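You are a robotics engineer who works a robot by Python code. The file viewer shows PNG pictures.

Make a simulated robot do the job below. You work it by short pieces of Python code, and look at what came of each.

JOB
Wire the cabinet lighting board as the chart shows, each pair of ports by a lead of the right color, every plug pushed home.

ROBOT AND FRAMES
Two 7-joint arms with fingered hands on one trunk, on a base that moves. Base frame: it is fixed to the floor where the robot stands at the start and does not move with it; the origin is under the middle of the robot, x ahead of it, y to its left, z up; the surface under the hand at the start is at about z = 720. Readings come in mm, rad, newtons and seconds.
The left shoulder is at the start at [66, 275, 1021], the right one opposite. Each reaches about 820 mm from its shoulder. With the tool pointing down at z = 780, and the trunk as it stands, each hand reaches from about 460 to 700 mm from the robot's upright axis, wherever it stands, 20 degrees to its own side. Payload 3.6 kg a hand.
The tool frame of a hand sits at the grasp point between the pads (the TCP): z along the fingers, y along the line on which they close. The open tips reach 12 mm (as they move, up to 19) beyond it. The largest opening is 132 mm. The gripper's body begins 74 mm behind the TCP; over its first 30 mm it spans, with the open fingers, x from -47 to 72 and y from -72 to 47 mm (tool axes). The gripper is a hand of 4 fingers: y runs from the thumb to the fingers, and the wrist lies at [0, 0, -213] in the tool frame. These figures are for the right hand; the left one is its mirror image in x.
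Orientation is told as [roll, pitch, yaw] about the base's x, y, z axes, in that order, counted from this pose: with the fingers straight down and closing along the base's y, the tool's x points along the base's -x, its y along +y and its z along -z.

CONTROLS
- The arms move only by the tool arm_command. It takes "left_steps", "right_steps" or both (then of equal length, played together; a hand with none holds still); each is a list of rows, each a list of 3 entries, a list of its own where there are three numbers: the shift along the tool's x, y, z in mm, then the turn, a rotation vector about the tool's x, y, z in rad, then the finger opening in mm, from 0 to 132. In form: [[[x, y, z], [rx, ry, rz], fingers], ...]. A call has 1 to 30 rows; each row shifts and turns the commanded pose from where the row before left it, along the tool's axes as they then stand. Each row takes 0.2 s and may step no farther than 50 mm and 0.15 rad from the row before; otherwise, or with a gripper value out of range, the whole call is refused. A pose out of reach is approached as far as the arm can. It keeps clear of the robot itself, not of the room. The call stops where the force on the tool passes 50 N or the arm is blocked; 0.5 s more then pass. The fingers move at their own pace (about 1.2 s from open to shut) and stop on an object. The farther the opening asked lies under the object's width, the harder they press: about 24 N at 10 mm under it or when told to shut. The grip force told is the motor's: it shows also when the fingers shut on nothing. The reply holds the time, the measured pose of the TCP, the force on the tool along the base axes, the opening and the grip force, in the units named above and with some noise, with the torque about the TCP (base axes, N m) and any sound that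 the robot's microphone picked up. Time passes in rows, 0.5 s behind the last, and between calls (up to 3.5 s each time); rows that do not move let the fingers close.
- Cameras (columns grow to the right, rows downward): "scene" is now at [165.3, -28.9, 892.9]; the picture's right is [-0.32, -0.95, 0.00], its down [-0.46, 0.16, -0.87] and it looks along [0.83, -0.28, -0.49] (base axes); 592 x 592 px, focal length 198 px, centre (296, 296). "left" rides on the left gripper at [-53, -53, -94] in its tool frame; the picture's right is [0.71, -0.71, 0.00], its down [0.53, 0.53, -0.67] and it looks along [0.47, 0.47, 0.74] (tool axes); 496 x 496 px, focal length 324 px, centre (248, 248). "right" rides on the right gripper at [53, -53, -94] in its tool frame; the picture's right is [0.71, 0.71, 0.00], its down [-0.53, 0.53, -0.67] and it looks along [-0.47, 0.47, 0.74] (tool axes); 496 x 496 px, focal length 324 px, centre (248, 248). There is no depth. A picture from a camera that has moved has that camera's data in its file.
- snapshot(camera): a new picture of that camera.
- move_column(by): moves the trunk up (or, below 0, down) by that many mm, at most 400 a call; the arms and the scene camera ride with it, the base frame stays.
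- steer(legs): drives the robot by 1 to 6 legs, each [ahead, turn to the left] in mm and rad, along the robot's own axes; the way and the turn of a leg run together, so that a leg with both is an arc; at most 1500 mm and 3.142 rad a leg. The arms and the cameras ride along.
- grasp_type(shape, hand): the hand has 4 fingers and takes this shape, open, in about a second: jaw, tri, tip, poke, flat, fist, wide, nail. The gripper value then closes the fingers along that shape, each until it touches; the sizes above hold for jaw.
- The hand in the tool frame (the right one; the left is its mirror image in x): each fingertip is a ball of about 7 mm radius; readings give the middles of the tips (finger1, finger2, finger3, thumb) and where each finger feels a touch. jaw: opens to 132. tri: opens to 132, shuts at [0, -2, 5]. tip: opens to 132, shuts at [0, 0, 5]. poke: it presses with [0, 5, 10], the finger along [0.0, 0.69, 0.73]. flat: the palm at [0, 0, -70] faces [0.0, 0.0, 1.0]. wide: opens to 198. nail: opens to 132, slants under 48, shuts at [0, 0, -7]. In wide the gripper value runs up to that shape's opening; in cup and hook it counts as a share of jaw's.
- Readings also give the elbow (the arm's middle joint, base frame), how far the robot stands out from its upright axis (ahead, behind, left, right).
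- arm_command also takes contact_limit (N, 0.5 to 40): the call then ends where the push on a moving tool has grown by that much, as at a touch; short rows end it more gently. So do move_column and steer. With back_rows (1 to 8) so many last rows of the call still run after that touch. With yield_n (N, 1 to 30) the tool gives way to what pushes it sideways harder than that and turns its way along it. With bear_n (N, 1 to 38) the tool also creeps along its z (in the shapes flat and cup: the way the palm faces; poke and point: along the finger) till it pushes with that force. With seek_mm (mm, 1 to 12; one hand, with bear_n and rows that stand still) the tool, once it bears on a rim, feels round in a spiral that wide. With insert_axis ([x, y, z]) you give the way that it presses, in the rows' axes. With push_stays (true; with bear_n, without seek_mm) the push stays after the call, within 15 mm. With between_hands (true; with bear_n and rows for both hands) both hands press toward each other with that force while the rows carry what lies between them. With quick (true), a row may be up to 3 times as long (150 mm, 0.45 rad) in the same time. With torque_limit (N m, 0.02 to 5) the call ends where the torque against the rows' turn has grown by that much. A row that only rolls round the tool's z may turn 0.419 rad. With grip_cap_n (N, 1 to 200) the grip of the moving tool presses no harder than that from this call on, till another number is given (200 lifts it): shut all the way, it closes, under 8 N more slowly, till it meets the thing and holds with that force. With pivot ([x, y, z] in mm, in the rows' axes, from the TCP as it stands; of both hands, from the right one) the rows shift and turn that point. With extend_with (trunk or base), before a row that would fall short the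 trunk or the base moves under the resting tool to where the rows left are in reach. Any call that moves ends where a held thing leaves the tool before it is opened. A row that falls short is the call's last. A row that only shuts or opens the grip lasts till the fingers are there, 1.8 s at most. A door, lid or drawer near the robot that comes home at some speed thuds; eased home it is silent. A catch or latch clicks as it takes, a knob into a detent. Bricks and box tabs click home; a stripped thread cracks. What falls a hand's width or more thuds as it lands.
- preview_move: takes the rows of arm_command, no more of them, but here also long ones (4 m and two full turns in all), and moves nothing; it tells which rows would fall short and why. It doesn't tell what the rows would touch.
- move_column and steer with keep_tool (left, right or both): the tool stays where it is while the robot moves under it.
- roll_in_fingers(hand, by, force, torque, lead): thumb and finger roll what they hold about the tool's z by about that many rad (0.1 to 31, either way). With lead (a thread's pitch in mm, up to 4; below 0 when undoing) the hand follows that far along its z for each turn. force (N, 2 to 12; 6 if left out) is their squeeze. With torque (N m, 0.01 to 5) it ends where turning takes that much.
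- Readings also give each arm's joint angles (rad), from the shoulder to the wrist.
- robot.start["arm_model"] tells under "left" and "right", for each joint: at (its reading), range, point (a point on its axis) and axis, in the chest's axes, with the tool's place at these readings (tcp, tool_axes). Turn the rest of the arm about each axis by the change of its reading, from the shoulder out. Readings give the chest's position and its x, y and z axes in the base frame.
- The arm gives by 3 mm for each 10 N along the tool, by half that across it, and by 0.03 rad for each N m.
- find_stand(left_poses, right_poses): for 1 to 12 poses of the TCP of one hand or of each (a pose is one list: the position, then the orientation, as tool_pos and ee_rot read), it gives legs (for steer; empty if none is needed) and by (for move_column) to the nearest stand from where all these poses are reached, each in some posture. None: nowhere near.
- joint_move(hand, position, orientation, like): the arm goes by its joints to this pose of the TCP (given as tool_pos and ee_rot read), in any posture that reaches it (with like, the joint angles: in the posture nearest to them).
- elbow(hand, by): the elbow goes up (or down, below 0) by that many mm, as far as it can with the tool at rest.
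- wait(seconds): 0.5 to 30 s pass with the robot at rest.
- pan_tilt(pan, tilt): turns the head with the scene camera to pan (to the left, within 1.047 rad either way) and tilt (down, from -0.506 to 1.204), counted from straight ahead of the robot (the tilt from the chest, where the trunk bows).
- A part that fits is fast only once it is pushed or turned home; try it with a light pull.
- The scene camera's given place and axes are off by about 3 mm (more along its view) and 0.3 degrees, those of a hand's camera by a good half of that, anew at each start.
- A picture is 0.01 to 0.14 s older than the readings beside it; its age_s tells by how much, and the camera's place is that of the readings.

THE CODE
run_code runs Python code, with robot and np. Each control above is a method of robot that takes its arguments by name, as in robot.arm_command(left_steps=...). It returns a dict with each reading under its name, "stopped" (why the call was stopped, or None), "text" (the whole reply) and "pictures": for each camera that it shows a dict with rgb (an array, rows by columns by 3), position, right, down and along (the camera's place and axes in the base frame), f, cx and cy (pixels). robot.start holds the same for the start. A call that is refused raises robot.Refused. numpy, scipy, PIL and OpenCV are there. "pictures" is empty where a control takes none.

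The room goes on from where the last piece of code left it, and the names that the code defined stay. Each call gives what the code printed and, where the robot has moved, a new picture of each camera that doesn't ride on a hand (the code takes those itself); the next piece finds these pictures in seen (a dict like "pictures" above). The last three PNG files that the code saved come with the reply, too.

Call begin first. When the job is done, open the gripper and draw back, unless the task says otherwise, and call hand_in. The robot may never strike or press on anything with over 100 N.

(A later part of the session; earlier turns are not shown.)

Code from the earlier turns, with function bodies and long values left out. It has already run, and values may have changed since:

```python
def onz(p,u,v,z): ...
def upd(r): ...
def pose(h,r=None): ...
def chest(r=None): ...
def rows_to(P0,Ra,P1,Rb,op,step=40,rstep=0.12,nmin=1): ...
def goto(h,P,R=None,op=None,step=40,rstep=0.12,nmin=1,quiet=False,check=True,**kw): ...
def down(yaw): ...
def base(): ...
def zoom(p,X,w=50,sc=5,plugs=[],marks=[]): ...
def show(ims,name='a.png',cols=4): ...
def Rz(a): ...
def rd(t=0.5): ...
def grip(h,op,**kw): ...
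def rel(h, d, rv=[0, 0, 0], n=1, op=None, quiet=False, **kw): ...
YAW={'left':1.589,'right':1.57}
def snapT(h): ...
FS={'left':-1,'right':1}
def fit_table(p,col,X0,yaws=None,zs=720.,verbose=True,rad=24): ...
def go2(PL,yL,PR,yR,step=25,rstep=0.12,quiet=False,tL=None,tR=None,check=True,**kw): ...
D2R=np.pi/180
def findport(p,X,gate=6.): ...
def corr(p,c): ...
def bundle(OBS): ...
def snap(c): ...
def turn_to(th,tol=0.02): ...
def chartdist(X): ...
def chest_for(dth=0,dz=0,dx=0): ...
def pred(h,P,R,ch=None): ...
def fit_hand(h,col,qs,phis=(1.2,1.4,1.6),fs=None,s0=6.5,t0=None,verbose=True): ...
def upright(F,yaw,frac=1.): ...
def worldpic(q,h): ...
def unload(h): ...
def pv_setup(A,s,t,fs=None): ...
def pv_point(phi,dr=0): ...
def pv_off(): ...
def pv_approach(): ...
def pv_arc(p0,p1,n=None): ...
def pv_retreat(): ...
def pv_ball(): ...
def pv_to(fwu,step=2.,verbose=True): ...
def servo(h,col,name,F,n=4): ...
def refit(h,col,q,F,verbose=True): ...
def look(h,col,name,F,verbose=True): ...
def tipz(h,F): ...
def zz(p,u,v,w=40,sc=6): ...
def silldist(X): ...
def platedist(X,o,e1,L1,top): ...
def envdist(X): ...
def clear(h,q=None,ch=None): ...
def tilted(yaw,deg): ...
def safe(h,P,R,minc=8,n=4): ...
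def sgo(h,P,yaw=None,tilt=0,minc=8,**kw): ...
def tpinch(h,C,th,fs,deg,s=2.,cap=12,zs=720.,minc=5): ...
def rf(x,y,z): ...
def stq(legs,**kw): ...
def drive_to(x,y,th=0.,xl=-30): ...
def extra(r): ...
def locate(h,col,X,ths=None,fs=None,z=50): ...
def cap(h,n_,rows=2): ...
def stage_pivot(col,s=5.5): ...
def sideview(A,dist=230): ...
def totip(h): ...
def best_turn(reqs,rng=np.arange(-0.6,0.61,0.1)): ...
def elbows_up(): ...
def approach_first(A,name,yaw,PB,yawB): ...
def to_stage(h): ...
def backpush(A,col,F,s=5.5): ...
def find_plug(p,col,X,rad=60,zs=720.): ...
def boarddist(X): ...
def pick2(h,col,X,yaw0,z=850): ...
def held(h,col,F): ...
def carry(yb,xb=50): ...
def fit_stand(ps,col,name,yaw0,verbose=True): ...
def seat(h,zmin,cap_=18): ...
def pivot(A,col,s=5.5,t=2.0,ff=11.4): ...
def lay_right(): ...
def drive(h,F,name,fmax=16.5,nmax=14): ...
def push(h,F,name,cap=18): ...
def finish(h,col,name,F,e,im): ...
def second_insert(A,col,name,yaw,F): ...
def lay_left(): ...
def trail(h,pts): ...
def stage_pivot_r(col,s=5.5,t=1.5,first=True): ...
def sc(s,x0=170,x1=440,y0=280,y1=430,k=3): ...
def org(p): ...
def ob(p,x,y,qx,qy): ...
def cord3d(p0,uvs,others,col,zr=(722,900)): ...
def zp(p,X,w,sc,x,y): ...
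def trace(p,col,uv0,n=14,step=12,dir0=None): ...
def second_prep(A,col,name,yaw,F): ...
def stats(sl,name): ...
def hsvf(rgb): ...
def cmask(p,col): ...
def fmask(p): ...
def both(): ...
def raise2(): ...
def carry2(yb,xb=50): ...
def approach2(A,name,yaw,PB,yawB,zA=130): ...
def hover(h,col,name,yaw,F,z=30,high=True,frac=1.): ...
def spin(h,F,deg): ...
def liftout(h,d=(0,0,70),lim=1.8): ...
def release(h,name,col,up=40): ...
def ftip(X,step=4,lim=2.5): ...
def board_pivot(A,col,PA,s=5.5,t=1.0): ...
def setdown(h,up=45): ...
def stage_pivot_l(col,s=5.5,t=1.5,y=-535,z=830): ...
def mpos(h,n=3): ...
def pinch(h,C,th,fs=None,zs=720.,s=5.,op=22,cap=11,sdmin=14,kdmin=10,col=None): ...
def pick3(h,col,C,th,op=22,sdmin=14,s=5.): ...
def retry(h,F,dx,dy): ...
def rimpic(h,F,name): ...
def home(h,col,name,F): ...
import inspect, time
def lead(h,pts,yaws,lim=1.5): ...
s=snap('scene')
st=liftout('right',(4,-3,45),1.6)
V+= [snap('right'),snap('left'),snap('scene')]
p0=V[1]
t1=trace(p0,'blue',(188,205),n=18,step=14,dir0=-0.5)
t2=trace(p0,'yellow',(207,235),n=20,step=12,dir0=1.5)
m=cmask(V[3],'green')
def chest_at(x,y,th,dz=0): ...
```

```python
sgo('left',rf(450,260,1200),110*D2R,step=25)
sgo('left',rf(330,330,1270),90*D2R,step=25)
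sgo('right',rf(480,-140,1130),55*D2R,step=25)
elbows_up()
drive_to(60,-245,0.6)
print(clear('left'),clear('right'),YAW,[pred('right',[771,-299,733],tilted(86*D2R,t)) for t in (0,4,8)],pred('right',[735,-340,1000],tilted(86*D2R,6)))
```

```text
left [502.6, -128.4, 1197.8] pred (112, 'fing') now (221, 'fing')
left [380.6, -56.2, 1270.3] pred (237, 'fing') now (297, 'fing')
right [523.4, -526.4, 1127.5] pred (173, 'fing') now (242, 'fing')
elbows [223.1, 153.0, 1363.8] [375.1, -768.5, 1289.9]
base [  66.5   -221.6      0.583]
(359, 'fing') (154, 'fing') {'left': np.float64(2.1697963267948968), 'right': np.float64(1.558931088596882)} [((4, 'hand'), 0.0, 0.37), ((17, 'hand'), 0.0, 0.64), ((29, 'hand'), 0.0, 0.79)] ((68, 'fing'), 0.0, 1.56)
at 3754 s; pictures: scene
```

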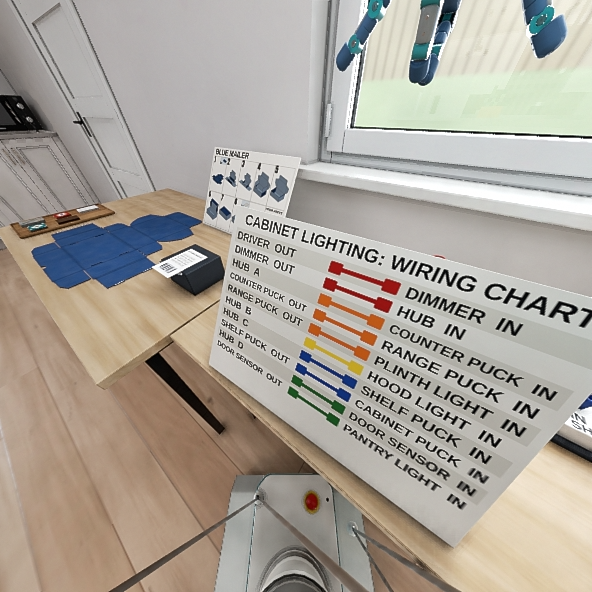

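```python
sgo('right',[700,-345,1050],86*D2R,0,step=25)
sgo('right',[728,-345,960],86*D2R,5,step=20)
sgo('right',[732,-345,860],86*D2R,5,step=15,contact_limit=3)
sgo('right',[736,-335,790],86*D2R,5,step=12,contact_limit=3)
sgo('right',[764,-303,775],86*D2R,5,step=10,contact_limit=3);rd()
p=snap('right');X=find_plug(p,'green',[771,-294,726],rad=25);C,th=fit_table(p,'green',X)
show([p['rgb'],zoom(p,C,45,5,[(C,Rz(th))])])
```

```text
right [698.9, -343.8, 1049.4] pred (124, 'fing') now (127, 'fing')
right [729.3, -344.9, 958.9] pred (62, 'fing') now (62, 'fing')
right [733.2, -344.4, 859.5] pred (20, 'cam') now (21, 'cam')
right [734.3, -335.6, 788.0] pred (15, 'cam') now (23, 'cam')
right [764.1, -302.5, 777.5] pred (14, 'cam') now (12, 'cam')
green at 770.4 -293.0 dir 87.3 score 75/186
at 3770 s; pictures: scene, a.png
```

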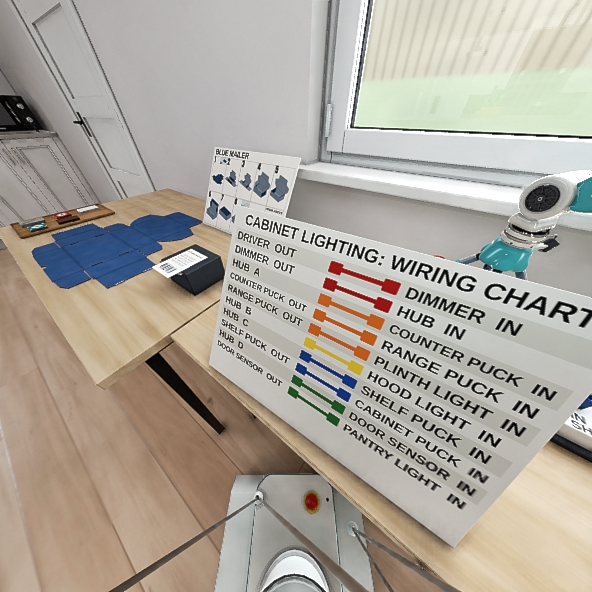

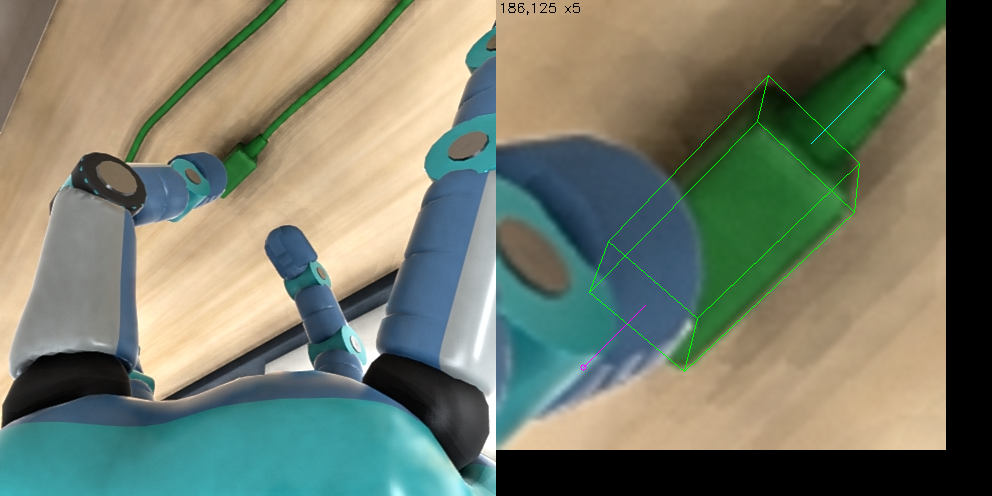

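```python
tpinch('right',C,th,-1,5,s=2.)
r=rel('right',[-6,0,25],n=5,contact_limit=3,quiet=True);r=rd();print(r['right_opening'],r['right_mean force'],clear('right'))
p,q=snapT('right');F=fit_hand('right','green',q,phis=(-0.2,0,0.2),fs=-1,s0=2,t0=1)
show([p['rgb'],zoom(q,[0,0,5],55,4,[(F['C'],F['R'])])])
```

```text
right [771.0, -294.0, 749.4] pred (18, 'cam') now (20, 'hand')
right pos [770.1, -293.7, 734.1] rot [-0.087, 0.002, 1.521] F [0.0, -0.2, 0.4] op 23.2 gf 0.1 elb [537.8, -429.7, 1089.3] stop stopped in row 10 (right hand): the force on the tool changed by as much as was asked; the commanded pose now lies on the row's line, as far along as the tool got
down [770.1, -293.7, 734.1] None (21, 'hand')
right pos [770.2, -293.8, 734.0] rot [-0.088, 0.002, 1.521] F [0.4, 0.1, 0.6] op 17.0 gf 0.1 elb [537.8, -429.7, 1089.3] stop None
  tips [[92.3, -0.6, -4.4], [-0.1, 13.5, 3.2], [-93.5, 0.2, -6.8], [-0.3, -13.1, 5.8]] None
right pos [770.5, -294.4, 734.3] rot [-0.088, 0.002, 1.521] F [-0.3, -0.1, 0.5] op 17.1 gf 0.1 elb [535.8, -433.0, 1085.5] stop stopped in row 3 (right hand): the force on the tool changed by as much as was asked; the commanded pose now lies on the row's line, as far along as the tool got
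down [770.5, -294.4, 734.3] None [-0.3, -0.1, 0.5]
right pos [769.5, -294.7, 732.9] rot [-0.087, 0.002, 1.521] F [0.3, -0.5, -0.2] op 10.1 gf 11.7 elb [535.8, -433.0, 1085.5] stop None
  tips [[79.3, 0.7, 2.9], [0.4, 9.9, 4.4], [-80.4, 0.0, 1.8], [-0.6, -11.3, 3.9]] [None, [0.6, 5.6, 5.3], None, [0.2, -6.4, 4.4]]
10.1 [-0.16, -0.03, -0.35] (26, 'hand')
right phi -0.4 s 1.4 w -0.2 t -0.6 roll -0.8 skew -0.8 score 89/199 mid [-0.1 -0.7  4.2] axis [-1.    -0.015 -0.008] tip [-24.5  -1.2   4.5]
at 3783 s; pictures: scene, a.png
```

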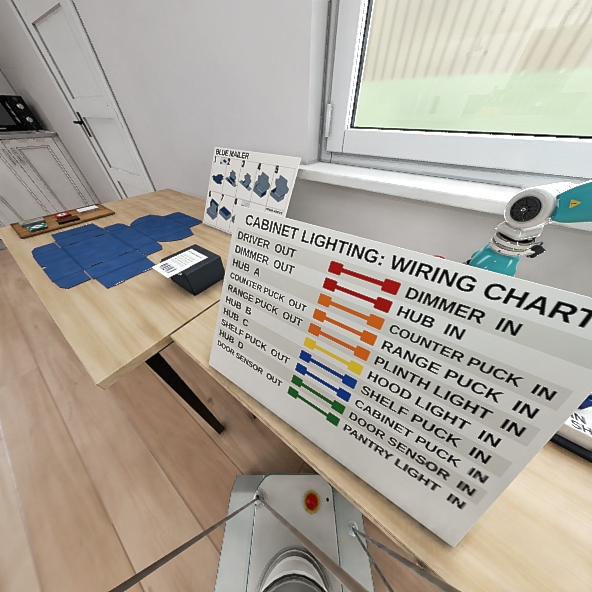

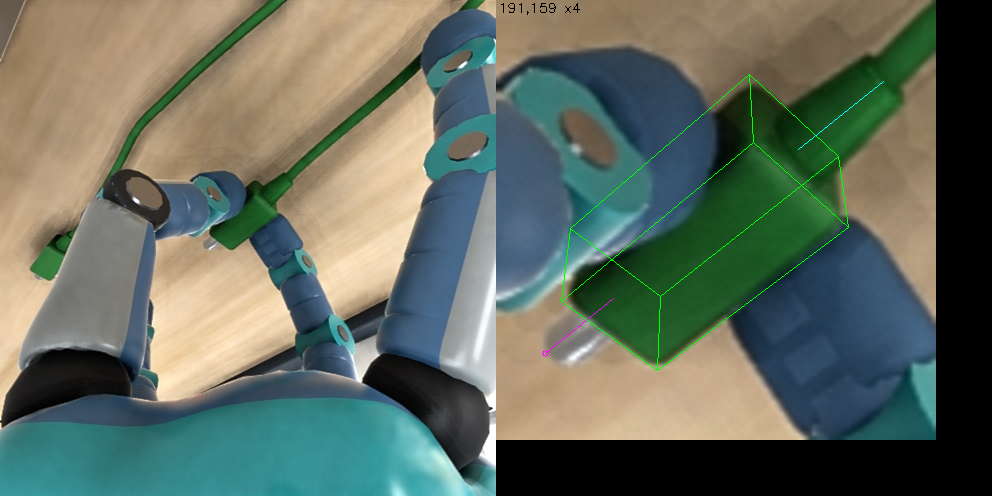

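```python
sgo('right',[734,-320,788],86*D2R,5,step=8,contact_limit=3)
sgo('right',[728,-370,870],86*D2R,5,step=10,contact_limit=3)
sgo('right',[725,-430,970],86*D2R,3,step=10)
sgo('right',[720,-470,1060],86*D2R,0,step=10)
rd(1);p=snap('right')
upd(robot.move_column(by=170.));r=rd(1);print(r['right_opening'],r['right_tool_pos'],r['right_mean force'])
upd(robot.pan_tilt(pan=-0.8,tilt=0.3))
show([p['rgb'],snap('right')['rgb']])
```

```text
right [734.2, -319.9, 789.0] pred (22, 'cam') now (24, 'cam')
right [725.6, -369.7, 869.4] pred (18, 'cam') now (29, 'cam')
right [726.9, -428.6, 970.8] pred (42, 'cam') now (71, 'fing')
right [718.4, -470.4, 1057.2] pred (77, 'fing') now (121, 'fing')
10.1 [720.1, -470.1, 1227.9] [-0.07, -0.11, -0.04]
at 3802 s; pictures: scene, a.png
```

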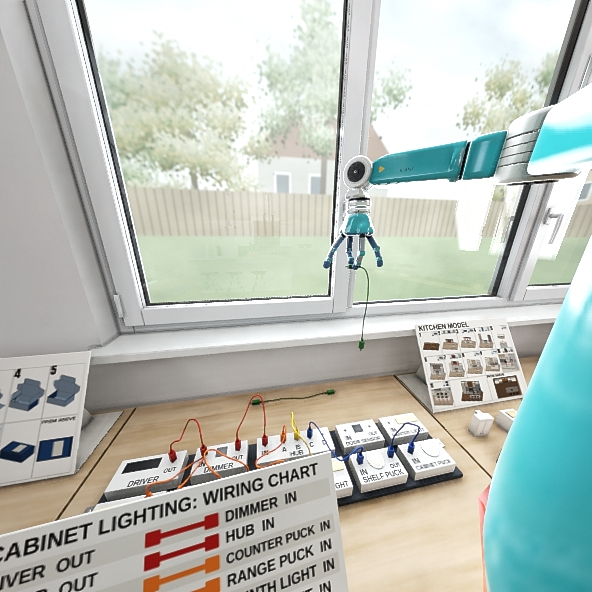

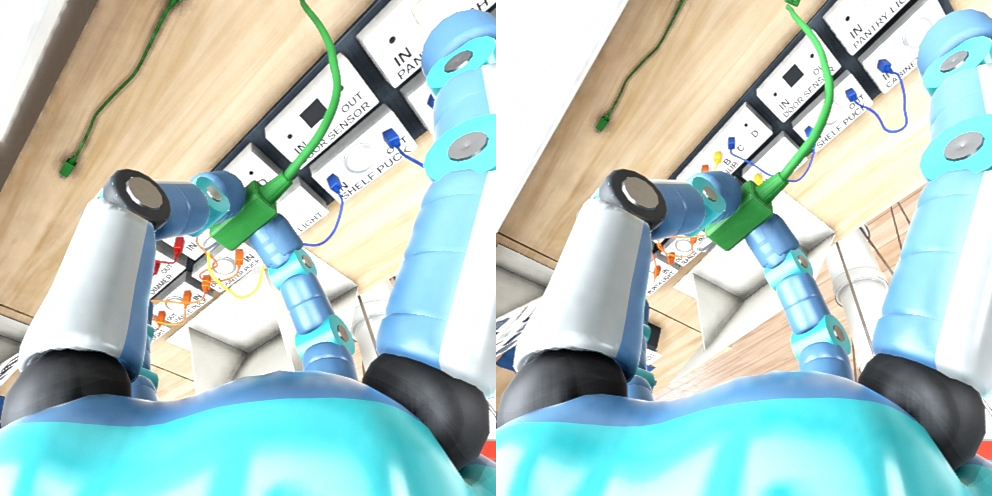

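```python
upd(robot.pan_tilt(pan=0,tilt=0.75))
sgo('right',[680,-440,1315],None,step=15)
sgo('right',rf(450,-140,1315),None,step=15)
to_stage('right')
r=rd();print(r['right_opening'],r['right_tool_pos'],np.degrees(YAW['right']),chest()[0])
```

```text
right [680.4, -441.3, 1316.6] pred (161, 'cam') now (192, 'cam')
right [518.8, -85.5, 1309.8] pred (235, 'cam') now (320, 'fing')
base [ -28.    -557.1     -0.014]
left [296.5, -218.1, 1282.6] pred (302, 'fing') now (306, 'fing')
right [342.5, -515.0, 1231.3] pred (273, 'fing') now (276, 'fing')
10.2 [343.8, -513.8, 1056.9] 52.02456779787876 [ -22.8 -557.9 1211.4]
at 3848 s; pictures: scene
```

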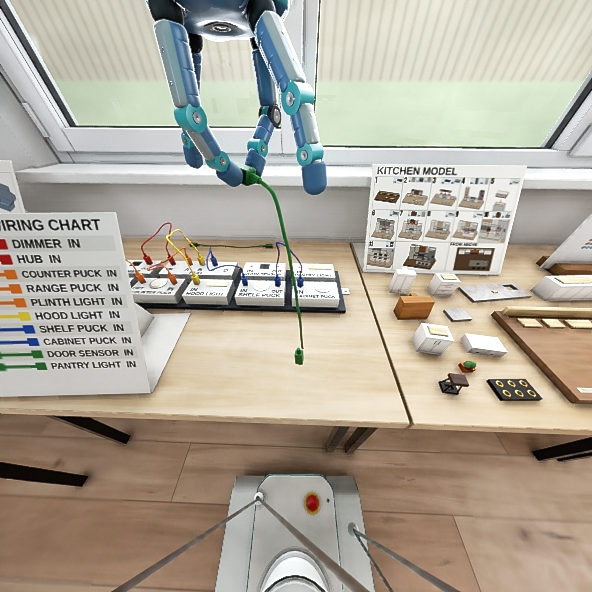

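```python
def lay_plus(h):
    sgo(h,[340,-650,1020],90*D2R,step=8);rd(3)
    sgo(h,[340,-650,990],step=5);rd(1)
    sgo(h,[338,-615,950],step=8)
    sgo(h,[335,-535,880],step=10)
    sgo(h,[335,-470,820],step=10)
    sgo(h,[335,-437,800],step=8)
lay_plus('right');rd()
s=snap('scene');show([sc(s,150,450,280,450,4)])
```

```text
right [339.1, -651.1, 1018.7] pred (177, 'fing') now (270, 'fing')
right [341.3, -649.9, 990.4] pred (265, 'fing') now (264, 'fing')
right [338.6, -614.2, 950.0] pred (226, 'fing') now (225, 'fing')
right [332.0, -534.6, 877.9] pred (141, 'fing') now (140, 'fing')
right [335.2, -470.5, 820.8] pred (74, 'fing') now (73, 'fing')
Traceback (most recent call last):
  File "code293", line 8, in <module>
    lay_plus('right');rd()
    ~~~~~~~~^^^^^^^^^
  File "code293", line 7, in lay_plus
    sgo(h,[335,-437,800],step=8)
    ~~~^^^^^^^^^^^^^^^^^^^^^^^^^
  File "code52", line 13, in sgo
    c=safe(h,P,R,minc);r=goto(h,P,R,quiet=True,**kw);YAW[h]=yaw
                         ~~~~^^^^^^^^^^^^^^^^^^^^^^^
  File "code6", line 16, in goto
    raise RuntimeError(pr['text'])
RuntimeError: right hand would fall short: row 5 (row 5: the arm would meet the robot's body; short by 7.0 mm and 0.0 rad; the last pose is in reach with the trunk moved by -50.0 mm; with extend_with the robot looks for a place from which the rows are in reach)
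right fingertips at the last pose, as now bent (base frame): [[336.0, -512.0, 796.0], [326.0, -437.0, 795.0], [336.0, -362.0, 796.0], [347.0, -437.0, 796.0]]
at 3869 s; pictures: scene
```

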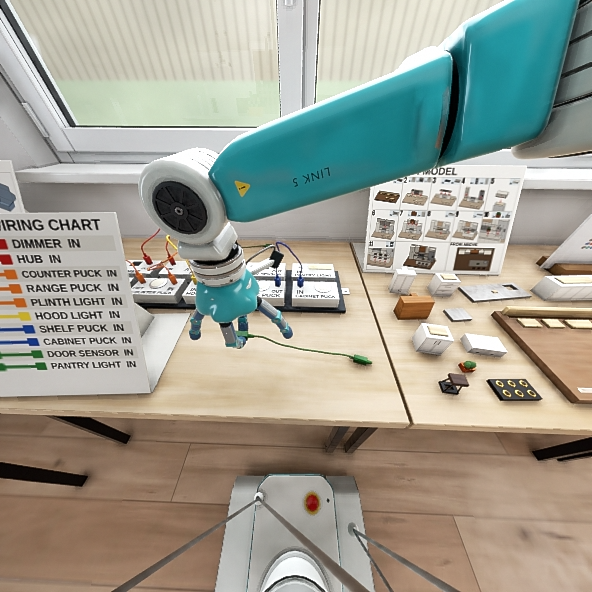

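```python
upd(robot.move_column(by=-45.,contact_limit=4));r=rd();print(r['right_tool_pos'],chest()[0])
for y in (-440,-450,-460):
    P0,Ra=pose('right');pr=robot.preview_move(right_steps=rows_to(P0,Ra,np.array([340,y,733.]),down(90*D2R),0,10,0.1));print(y,pr['text'][:200])
```

```text
[336.9, -471.7, 776.8] [ -20.8 -558.5 1163.5]
-440 right hand would fall short: row 5, 6 (row 5: the arm would meet the robot's body; short by 8.0 mm and 0.0 rad; the last pose is in reach with the trunk moved by -50.0 mm; with extend_with the robot l
-450 right hand would fall short: row 5 (row 5: the arm would meet the robot's body; short by 6.0 mm and 0.0 rad; the last pose is in reach with the trunk moved by -50.0 mm; with extend_with the robot look
-460 every row is in reach
right fingertips at the last pose, as now bent (base frame): [[339.0, -534.0, 728.0], [329.0, -459.0, 727.0], [340.0, -384.0, 728.0], [349.0, -459.0, 728.0]]
at 3872 s; pictures: scene
```

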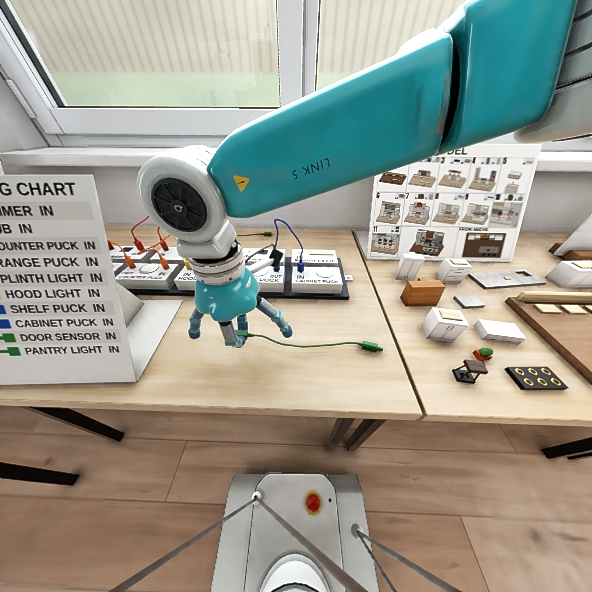

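```python
sgo('right',[340,-465,760],90*D2R,step=6)
setdown('right')
sgo('right',[335,-560,900],80*D2R,step=20)
upd(robot.move_column(by=float(1208-chest()[0][2])))
sgo('right',[290,-740,1080],60*D2R,step=25)
s=snap('scene');X=find_plug(s,'green',[340,-465,726],rad=40);print(X)
sgo('left',[320,-440,1060],90*D2R,step=25)
C,th,im0=pick2('left','green',X if X is not None else [340,-465,726],90*D2R);show([im0,sc(s,150,450,280,450,3)])
```

```text
right [340.1, -463.4, 758.6] pred (76, 'fing') now (75, 'fing')
right [336.3, -561.5, 903.0] pred (70, 'fing') now (149, 'fing')
right [287.2, -739.3, 1082.0] pred (204, 'fing') now (365, 'fing')
[ 337.222 -461.681  726.   ]
left [317.6, -441.3, 1062.7] pred (107, 'fing') now (135, 'fing')
left [329.2, -466.5, 848.8] pred (56, 'fing') now (53, 'fing')
found [ 340.342 -458.722  726.   ]
green at 340.3 -460.0 dir 89.1 score 110/166
at 3895 s; pictures: scene, a.png
```

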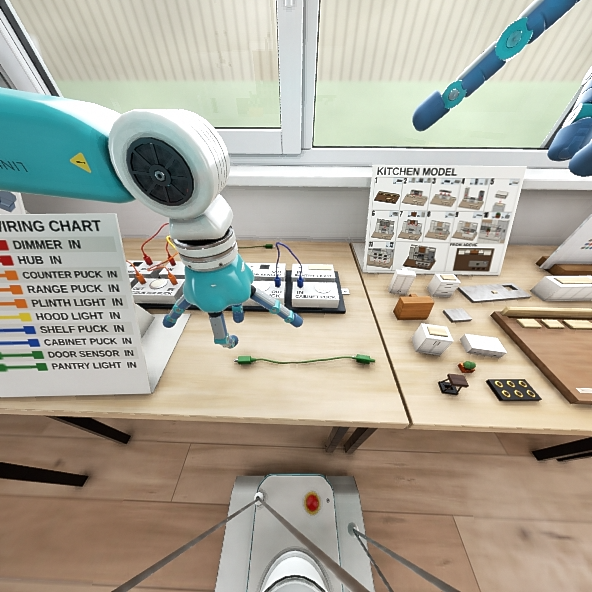

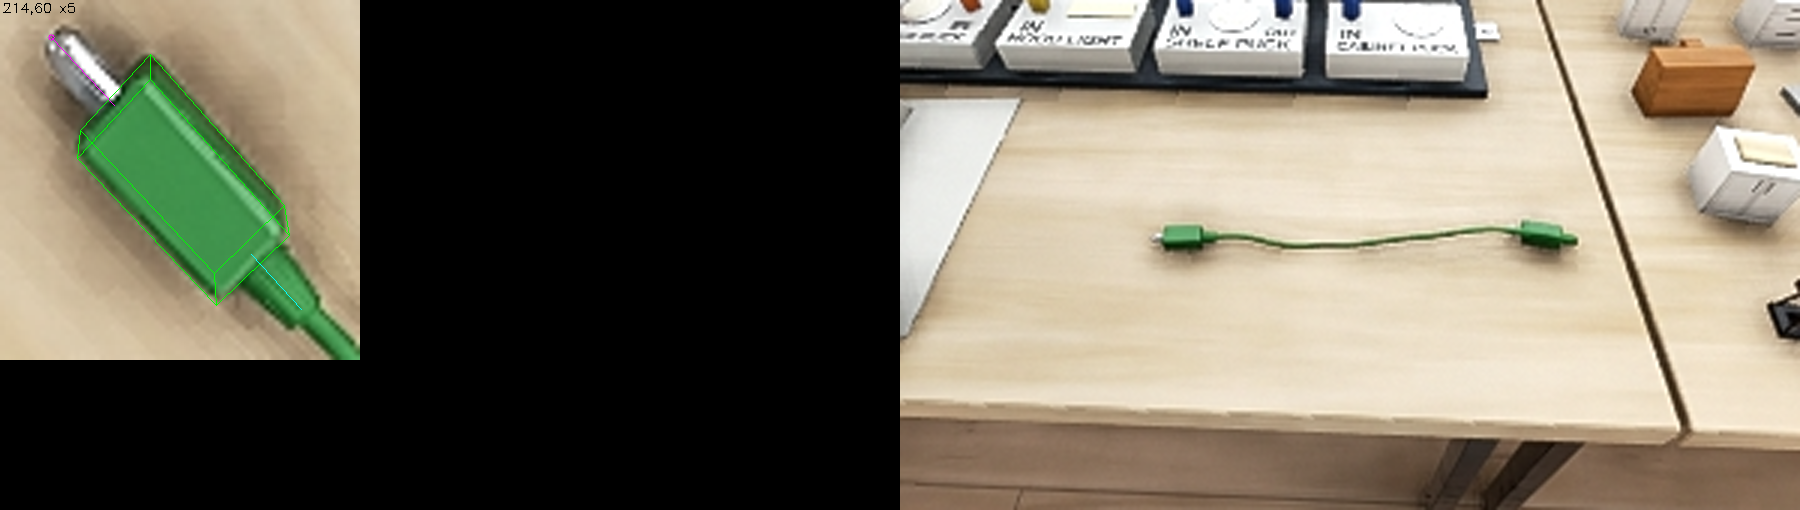

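```python
CL,thL=C,th
s=snap('scene');X=find_plug(s,'green',[340,-715,726],rad=40);print(X)
sgo('left',[330,-440,900],None,step=20)
sgo('right',[X[0]-10,X[1]+5,860],90*D2R,step=25);rd()
p=snap('right');X1=find_plug(p,'green',X);CR,thR=fit_table(p,'green',X1)
show([p['rgb'],zoom(p,CR,62,4,[(CR,Rz(thR))])])
```

```text
[ 337.094 -699.347  726.   ]
left [330.8, -440.3, 900.1] pred (45, 'fing') now (47, 'fing')
right [329.3, -697.8, 858.6] pred (279, 'fing') now (282, 'fing')
green at 340.7 -696.9 dir 71.6 score 90/196
at 3899 s; pictures: scene, a.png
```

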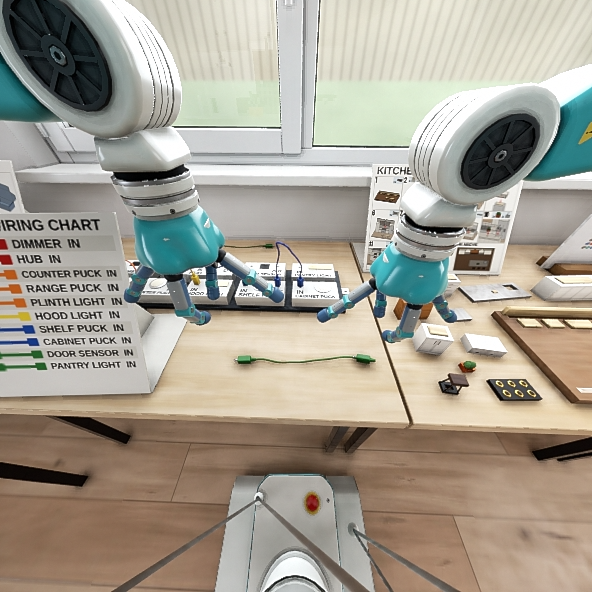

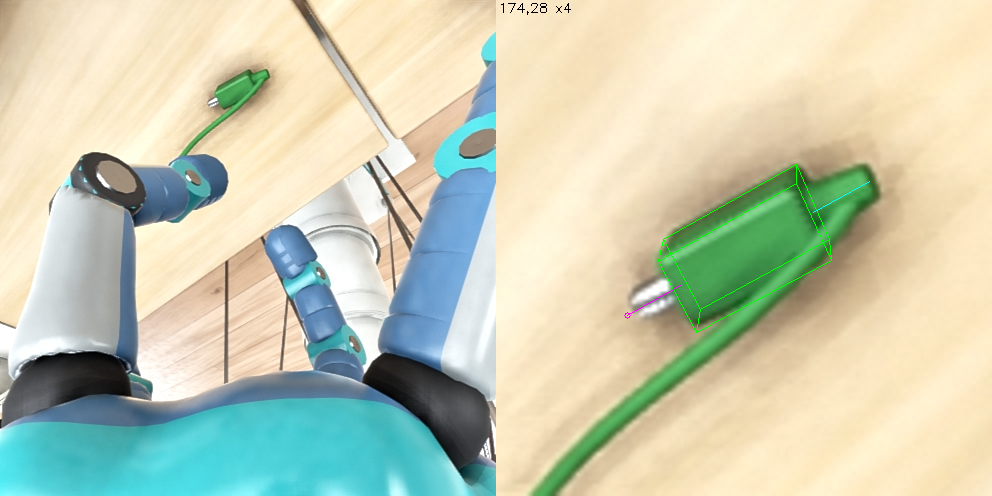

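```python
rel('right',[0,35,0],n=2,quiet=True);rd();p2=snap('right')
t1=trace(p,'green',(252,97),n=9,step=11,dir0=2.5)
Lg=cord3d(p,t1,[p2,snap('scene')],'green',zr=(720,760))
show([p['rgb'],p2['rgb']])
```

```text
(252, 97) [ 332.  -702.7  733. ] -2.6
(242, 93) [ 337.4 -698.7  727. ] -8.2
(231, 94) [ 341.5 -692.3  724. ] -6.1
(220, 94) [ 347.2 -688.   726.5] 0.9
(215, 84) [ 352.8 -688.4  720. ] 8.8
at 3900 s; pictures: scene, a.png
```

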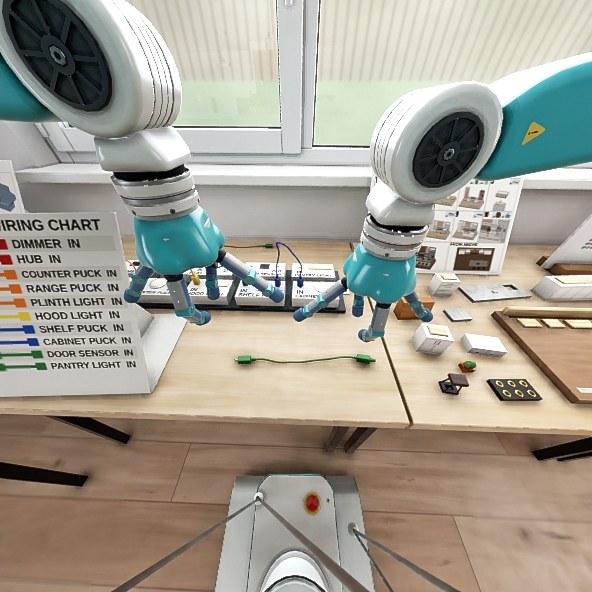

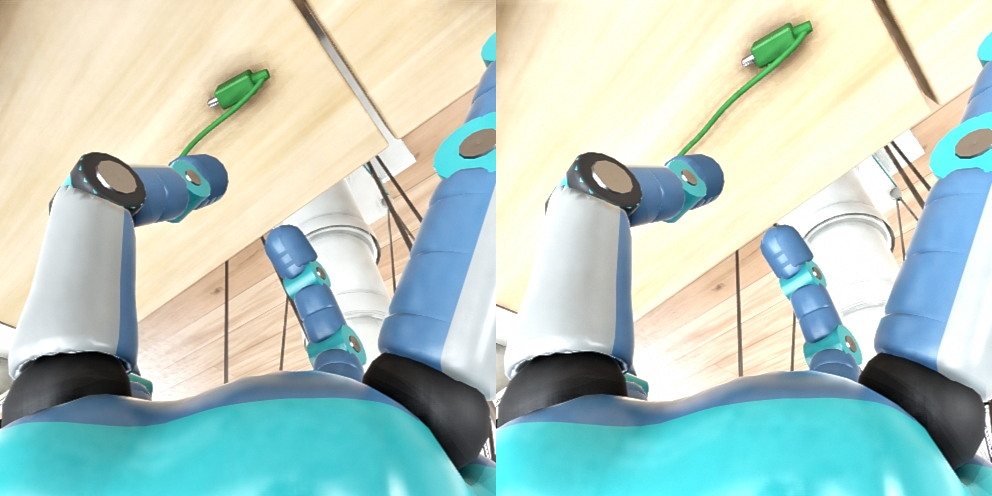

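```python
t1=trace(p,'green',(228,112),n=6,step=10,dir0=2.5)
Lg=cord3d(p,t1,[p2,snap('scene')],'green',zr=(720,760))
t1=trace(p2,'green',(262,80),n=9,step=10,dir0=2.5)
Lg=cord3d(p2,t1,[p,snap('scene'),snap('left')],'green',zr=(720,760))
```

```text
(228, 112) [ 336.1 -683.9  730. ] -1.1
(221, 120) [ 336.6 -677.9  733. ] -1.7
(213, 126) [ 337.8 -671.   733. ] 0.4
(205, 131) [ 339.  -663.9  733. ] -1.0
(198, 138) [ 339.8 -657.   734. ] 0.7
(191, 145) [ 341.6 -653.2  742.5] 3.9
(184, 153) [ 344.5 -653.7  759. ] 5.4
(262, 80) [ 334.4 -680.6  733. ] 5.7
(253, 85) [ 336.4 -674.8  733. ] 4.7
(245, 91) [ 337.7 -669.1  735. ] 5.6
(238, 98) [ 338.1 -662.7  734.5] 5.0
(231, 105) [ 338.8 -656.6  735.5] 6.8
(224, 112) [ 337.6 -647.8  728. ] 8.9
(218, 120) [ 337.8 -641.9  731.5] 6.1
(211, 127) [ 338.2 -635.9  734.5] 12.9
(205, 135) [ 339.  -631.2  741. ] 17.3
(198, 142) [ 335.2 -615.   720. ] 18.0
at 3900 s; pictures: none, as the robot has not moved
```

```python
sgo('left',[330,-400,1000],None,step=20)
sgo('right',[339,-652,770],90*D2R,step=15)
r=goto('right',[339,-652,738.5],down(90*D2R),step=4,contact_limit=2,quiet=True);print(r['right_tool_pos'])
grip('right',0,grip_cap_n=3,n=4)
p=snap('right')
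trail('right',[[335,-652,746],[303,-645,746],[298,-615,746],[312,-585,746],[342,-560,746]]);rd()
show([p['rgb'],snap('right')['rgb']])
```

```text
left [327.4, -399.6, 999.9] pred (51, 'fing') now (86, 'fing')
right [338.0, -651.0, 765.9] pred (237, 'fing') now (236, 'fing')
[338.9, -650.1, 740.0]
right pos [339.2, -650.2, 740.4] rot [0.0, 0.001, 1.571] F [0.6, -0.1, 0.7] op 0.0 gf 3.2 elb [279.2, -906.7, 1077.0] stop None
  tips [[90.1, -0.1, -4.6], [-0.3, 5.0, 9.9], [-91.7, 0.2, -6.2], [0.2, -5.5, 7.8]] None
right pos [340.8, -561.8, 747.1] rot [-0.004, 0.003, 1.574] F [0.7, 0.3, -0.1] op 0.0 gf 3.2 elb [281.4, -826.3, 1063.7] stop None
at 3913 s; pictures: scene, a.png
```

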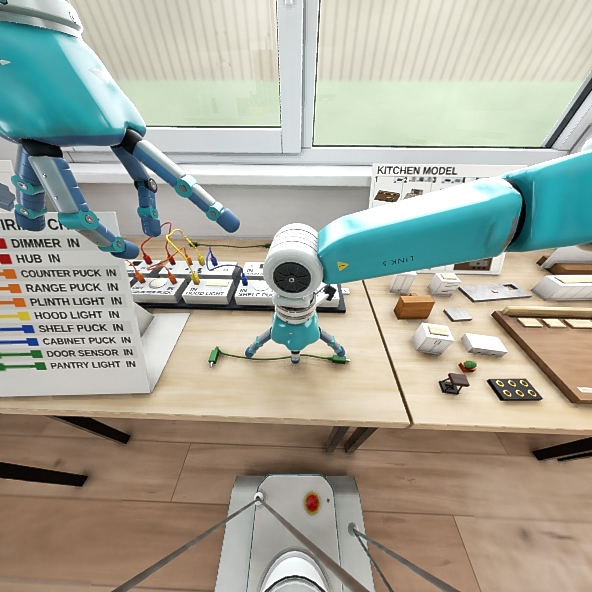

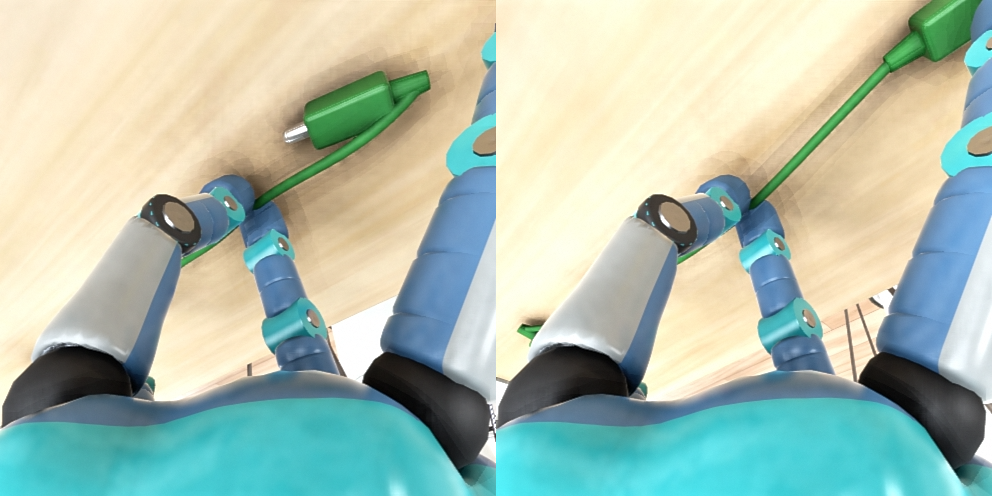

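```python
grip('right',26,n=3);rel('right',[0,0,50],n=5,quiet=True);rd()
s=snap('scene');X=find_plug(s,'green',[335,-655,726],rad=40);print(X)
CR,thR,im0=pick2('right','green',X if X is not None else [335,-655,726],90*D2R)
Fr,ims=pick3('right','green',CR,thR,s=3.)
sgo('right',[338,-708,755],90*D2R,step=6);rd()
s=snap('scene');show(ims+[sc(s,150,450,280,450,3)],'a.png',3)
```

```text
right pos [341.1, -562.3, 746.9] rot [-0.007, 0.001, 1.572] F [0.6, -0.3, 0.3] op 26.8 gf 0.0 elb [283.9, -824.5, 1063.5] stop None
  tips [[92.3, 0.2, -6.0], [-0.5, 20.0, 5.1], [-89.5, 0.5, -4.2], [-0.6, -20.4, 4.6]] None
[ 336.297 -646.194  726.   ]
right [328.0, -639.5, 848.0] pred (169, 'fing') now (231, 'fing')
found [ 341.417 -649.137  726.   ]
green at 341.3 -650.0 dir -97.9 score 111/174
right [341.5, -649.5, 848.1] pred (230, 'fing') now (238, 'fing')
right [341.0, -648.0, 776.2] pred (238, 'fing') now (239, 'fing')
green at 340.5 -649.6 dir -97.9 score 105/168
right pos [343.3, -644.8, 733.6] rot [0.006, 0.0, 1.439] F [1.0, -0.2, 1.5] op 20.9 gf 0.1 elb [275.2, -903.0, 1064.3] stop stopped in row 4 (right hand): the force on the tool changed by as much as was asked; the commanded pose now lies on the row's line, as far along as the tool got
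down [343.3, -644.8, 733.6] target [ 340.9 -646.7] [None, None, None, [0.2, -18.8, 12.7]]
right pos [342.1, -646.2, 733.0] rot [0.006, 0.002, 1.439] F [-0.7, 0.0, 3.7] op 7.8 gf 2.6 elb [277.0, -902.9, 1065.4] stop None
  tips [[91.2, 0.9, -5.1], [-0.3, 11.5, 6.3], [-91.1, -0.1, -5.4], [-0.2, -11.3, 5.9]] [None, [0.0, 7.6, 8.6], None, [-0.2, -8.1, 8.2]]
right phi 3.5 s 3.8 w 0.2 t -0.7 roll 1.3 skew 2.4 score 102/203 mid [-0.2  0.1  6.1] axis [0.997 0.042 0.062] tip [26.5  1.5  7. ]
 tip z 726.9 Fz 3.0
right pos [341.1, -646.1, 732.4] rot [0.006, 0.002, 1.439] F [-0.1, 0.9, 1.3] op 7.4 gf 10.7 elb [277.0, -902.9, 1065.4] stop None
  tips [[80.3, -0.6, 1.9], [0.1, 11.5, 4.8], [-76.4, 0.1, 3.5], [-0.4, -10.0, 5.0]] [None, [-0.1, 6.6, 4.0], None, [0.4, -6.5, 5.4]]
right phi 3.2 s 3.3 w 0.1 t 1.2 roll -1.7 skew 2.4 score 98/199 mid [-0.2  0.8  4.9] axis [0.998 0.041 0.056] tip [26.   2.   7.6]
right [339.5, -706.3, 754.3] pred (249, 'cam') now (249, 'cam')
at 3937 s; pictures: scene, b.png
```

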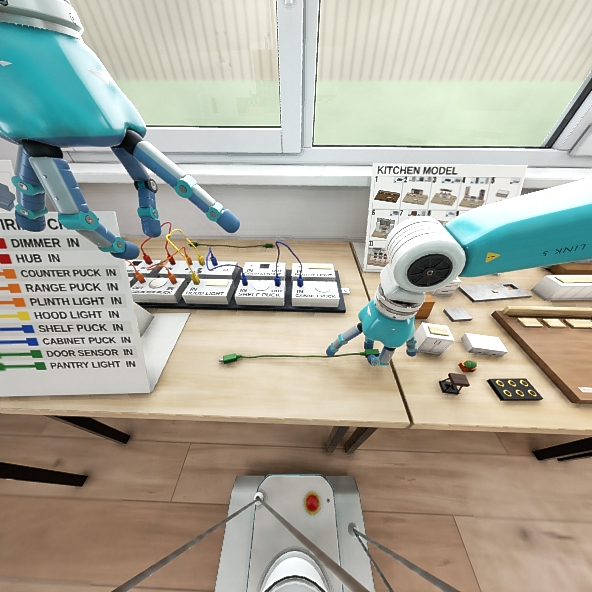

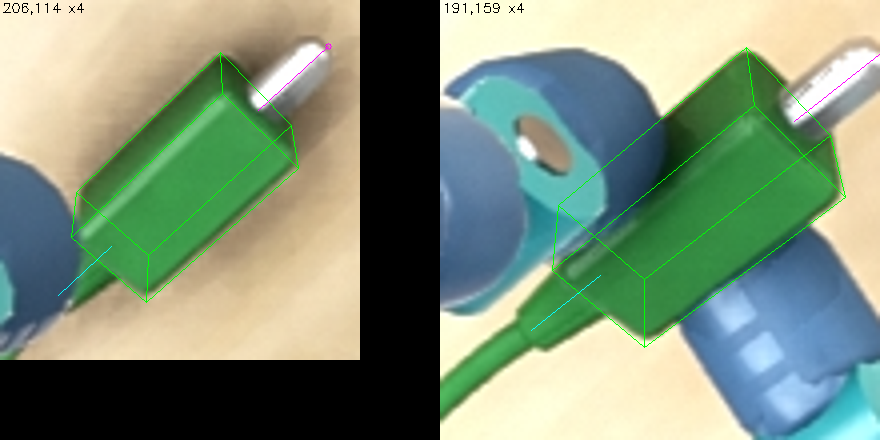

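```python
print(onz(s,421,354,720),onz(s,440,386,720))
sgo('right',[340,-702,750],90*D2R,step=6)
setdown('right')
sgo('right',[320,-715,900],80*D2R,step=20)
sgo('right',[290,-740,1080],60*D2R,step=25)
s=snap('scene');X=find_plug(s,'green',[340,-432,726],rad=40);print(X)
C,th,im0=pick2('left','green',X+[0,-15,0],100*D2R);print(pred('left',np.r_[C[:2],733],down(th)))
show([im0,sc(s,150,450,280,450,3)])
```

```text
[ 350.003 -822.032  720.   ] [ 284.335 -826.139  720.   ]
right [340.1, -702.8, 750.4] pred (245, 'cam') now (247, 'cam')
right [319.4, -713.8, 900.7] pred (281, 'cam') now (299, 'fing')
right [292.6, -736.3, 1079.6] pred (312, 'fing') now (359, 'fing')
[ 341.347 -426.983  726.   ]
left [332.6, -447.9, 848.1] pred (43, 'fing') now (44, 'fing')
found [ 343.479 -426.197  726.   ]
green at 343.5 -426.1 dir 108.2 score 114/179
((19, 'fing'), 0.0, 1.65)
at 3950 s; pictures: scene, a.png
```

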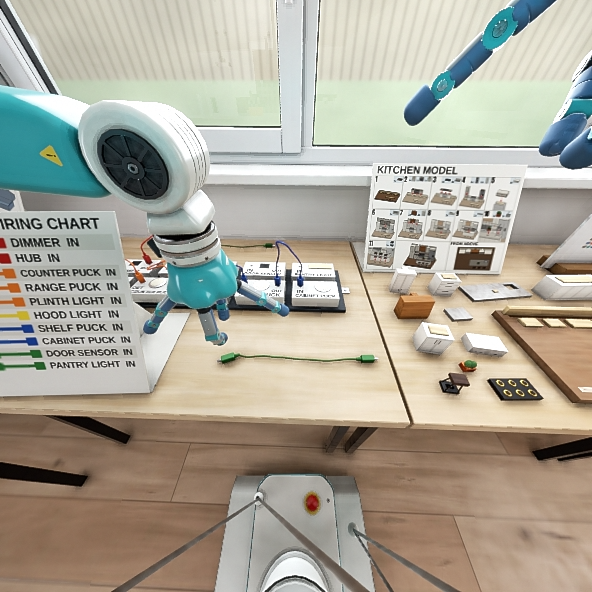

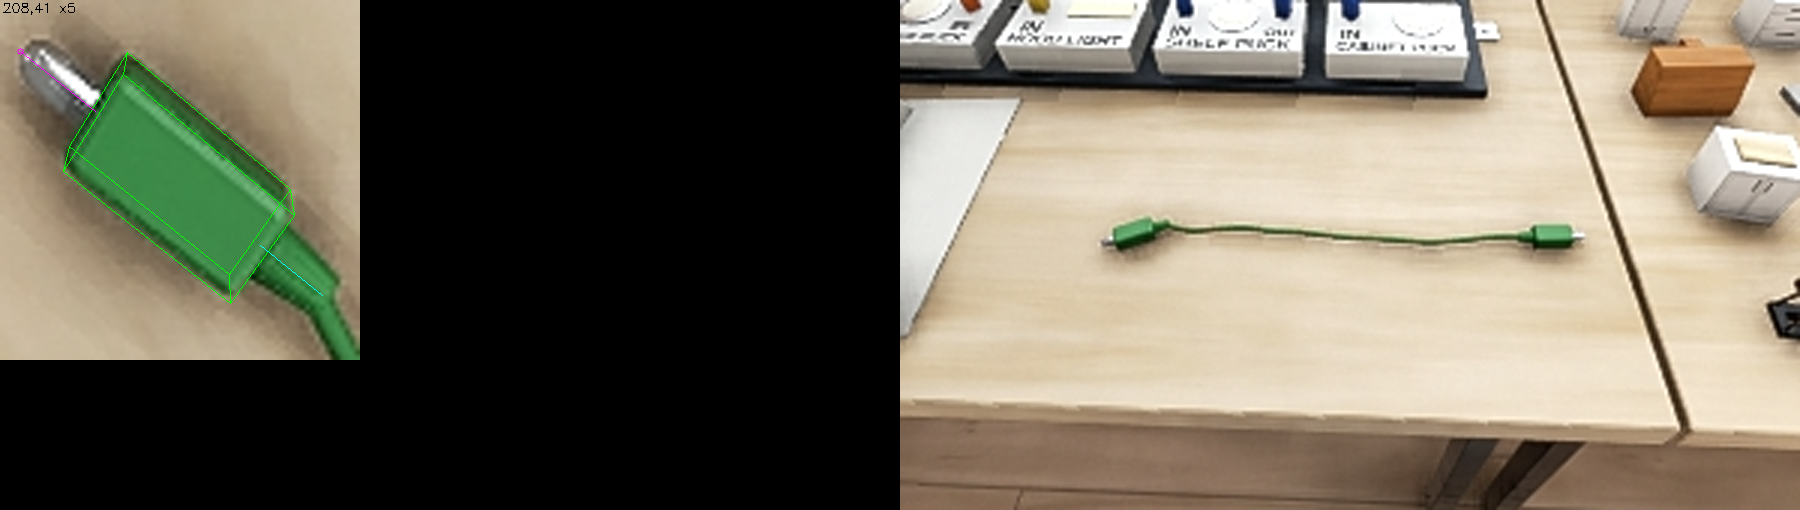

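```python
Fl,ims=pick3('left','green',C,th,s=5.)
sgo('left',[350,-445,810],120*D2R,step=10)
Fl,ims2=stage_pivot_l('green',Fl['x'][1],1.0,y=-500,z=850)
s=snap('scene');show(ims+ims2+[sc(s,150,450,250,450,2)],'a.png',3)
```

```text
left [344.1, -432.3, 848.7] pred (27, 'cam') now (28, 'cam')
left [344.0, -429.1, 774.3] pred (18, 'fing') now (17, 'fing')
green at 344.4 -425.7 dir 107.9 score 102/157
left pos [346.5, -429.1, 732.4] rot [-0.002, 0.0, 1.887] F [1.3, 0.0, 2.4] op 20.7 gf 0.1 elb [259.5, -174.2, 1055.6] stop stopped in row 4 (left hand): the force on the tool changed by as much as was asked; the commanded pose now lies on the row's line, as far along as the tool got
down [346.5, -429.1, 732.4] target [ 345.9 -430.5] [None, [-0.3, 15.4, 13.2], None, [0.5, -18.6, 12.6]]
left pos [344.6, -429.3, 733.0] rot [0.0, 0.0, 1.887] F [-0.2, -1.5, 1.6] op 10.2 gf 2.6 elb [259.5, -174.2, 1055.6] stop None
  tips [[-89.6, 0.7, -2.6], [0.2, 11.5, 5.6], [90.9, 0.2, -5.9], [0.1, -10.9, 4.5]] [None, [0.1, 9.3, 9.0], None, [0.0, -5.5, 5.4]]
left phi 4.2 s 2.9 w 0.6 t -0.4 roll -5.9 skew 2.5 score 78/238 mid [0.2 0.3 5. ] axis [-0.996  0.043  0.073] tip [-25.6   1.9   7.3]
left pos [344.8, -428.8, 732.9] rot [-0.002, 0.0, 1.887] F [0.1, -0.5, 0.4] op 24.1 gf 0.1 elb [259.6, -173.3, 1054.4] stop None
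  tips [[-95.5, 0.4, -8.9], [-0.4, 17.8, 4.9], [92.3, 0.5, -7.1], [0.9, -18.6, 5.2]] None
left pos [347.3, -430.4, 730.6] rot [0.0, 0.0, 1.886] F [-1.0, 1.1, -0.1] op 22.8 gf 2.2 elb [259.9, -175.9, 1055.1] stop stopped in row 4 (left hand): the force on the tool changed by as much as was asked; the commanded pose now lies on the row's line, as far along as the tool got
down [347.3, -430.4, 730.6] target [ 346.  -430.1] None
left pos [348.2, -430.5, 733.5] rot [-0.002, 0.0, 1.886] F [0.6, 0.3, 2.6] op 9.7 gf 1.5 elb [260.0, -172.4, 1056.0] stop None
  tips [[-89.6, 0.3, -3.7], [0.3, 11.2, 4.6], [89.3, 0.1, -2.1], [0.8, -11.9, 4.5]] [None, [0.0, 6.0, 5.3], None, [0.0, -10.8, 9.0]]
left phi 2.9 s 5.3 w 0.5 t -1.3 roll -3.0 skew 2.0 score 86/253 mid [ 0.6 -0.4  4.6] axis [-0.998  0.034  0.051] tip [-27.6   1.1   7.3]
 tip z 729.0 Fz 2.2
 tip z 729.0 Fz 2.1
left pos [347.7, -430.4, 733.1] rot [-0.002, 0.0, 1.886] F [0.1, -0.4, 4.3] op 8.9 gf 11.5 elb [259.7, -174.9, 1054.8] stop None
  tips [[-77.4, 0.2, 3.2], [0.2, 10.1, 4.6], [83.7, 0.2, 0.4], [-0.3, -10.8, 4.7]] [None, [0.5, 7.1, 6.2], None, [0.1, -8.1, 6.8]]
left phi 4.6 s 4.8 w 0.4 t -1.2 roll 1.1 skew 3.0 score 99/248 mid [-0.  -0.4  4.6] axis [-0.995  0.052  0.081] tip [-27.6   1.5   8.1]
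left [350.9, -443.5, 810.1] pred (25, 'cam') now (31, 'cam')
left [360.7, -475.4, 859.3] pred (39, 'cam') now (84, 'cam')
left [365.5, -499.6, 850.9] pred (88, 'fore') now (88, 'fore')
right [270.4, -694.9, 1081.3] pred (334, 'fing') now (336, 'fing')
right [260.3, -659.8, 931.0] pred (283, 'fing') now (279, 'fing')
start ball [14.6  1.3 17. ] clear (88, 'fore') (180, 'fing')
end ball [ 11.6   0.5 -10.3] op 4.8
left phi 96.7 s 2.8 w 0.2 t -2.5 roll -7.5 skew -3.2 score 39/124 mid [0.6 0.  4.9] axis [ 0.116 -0.056  0.992] tip [ 6.  -1.6 30.2]
at 4000 s; pictures: scene, b.png, a.png
```

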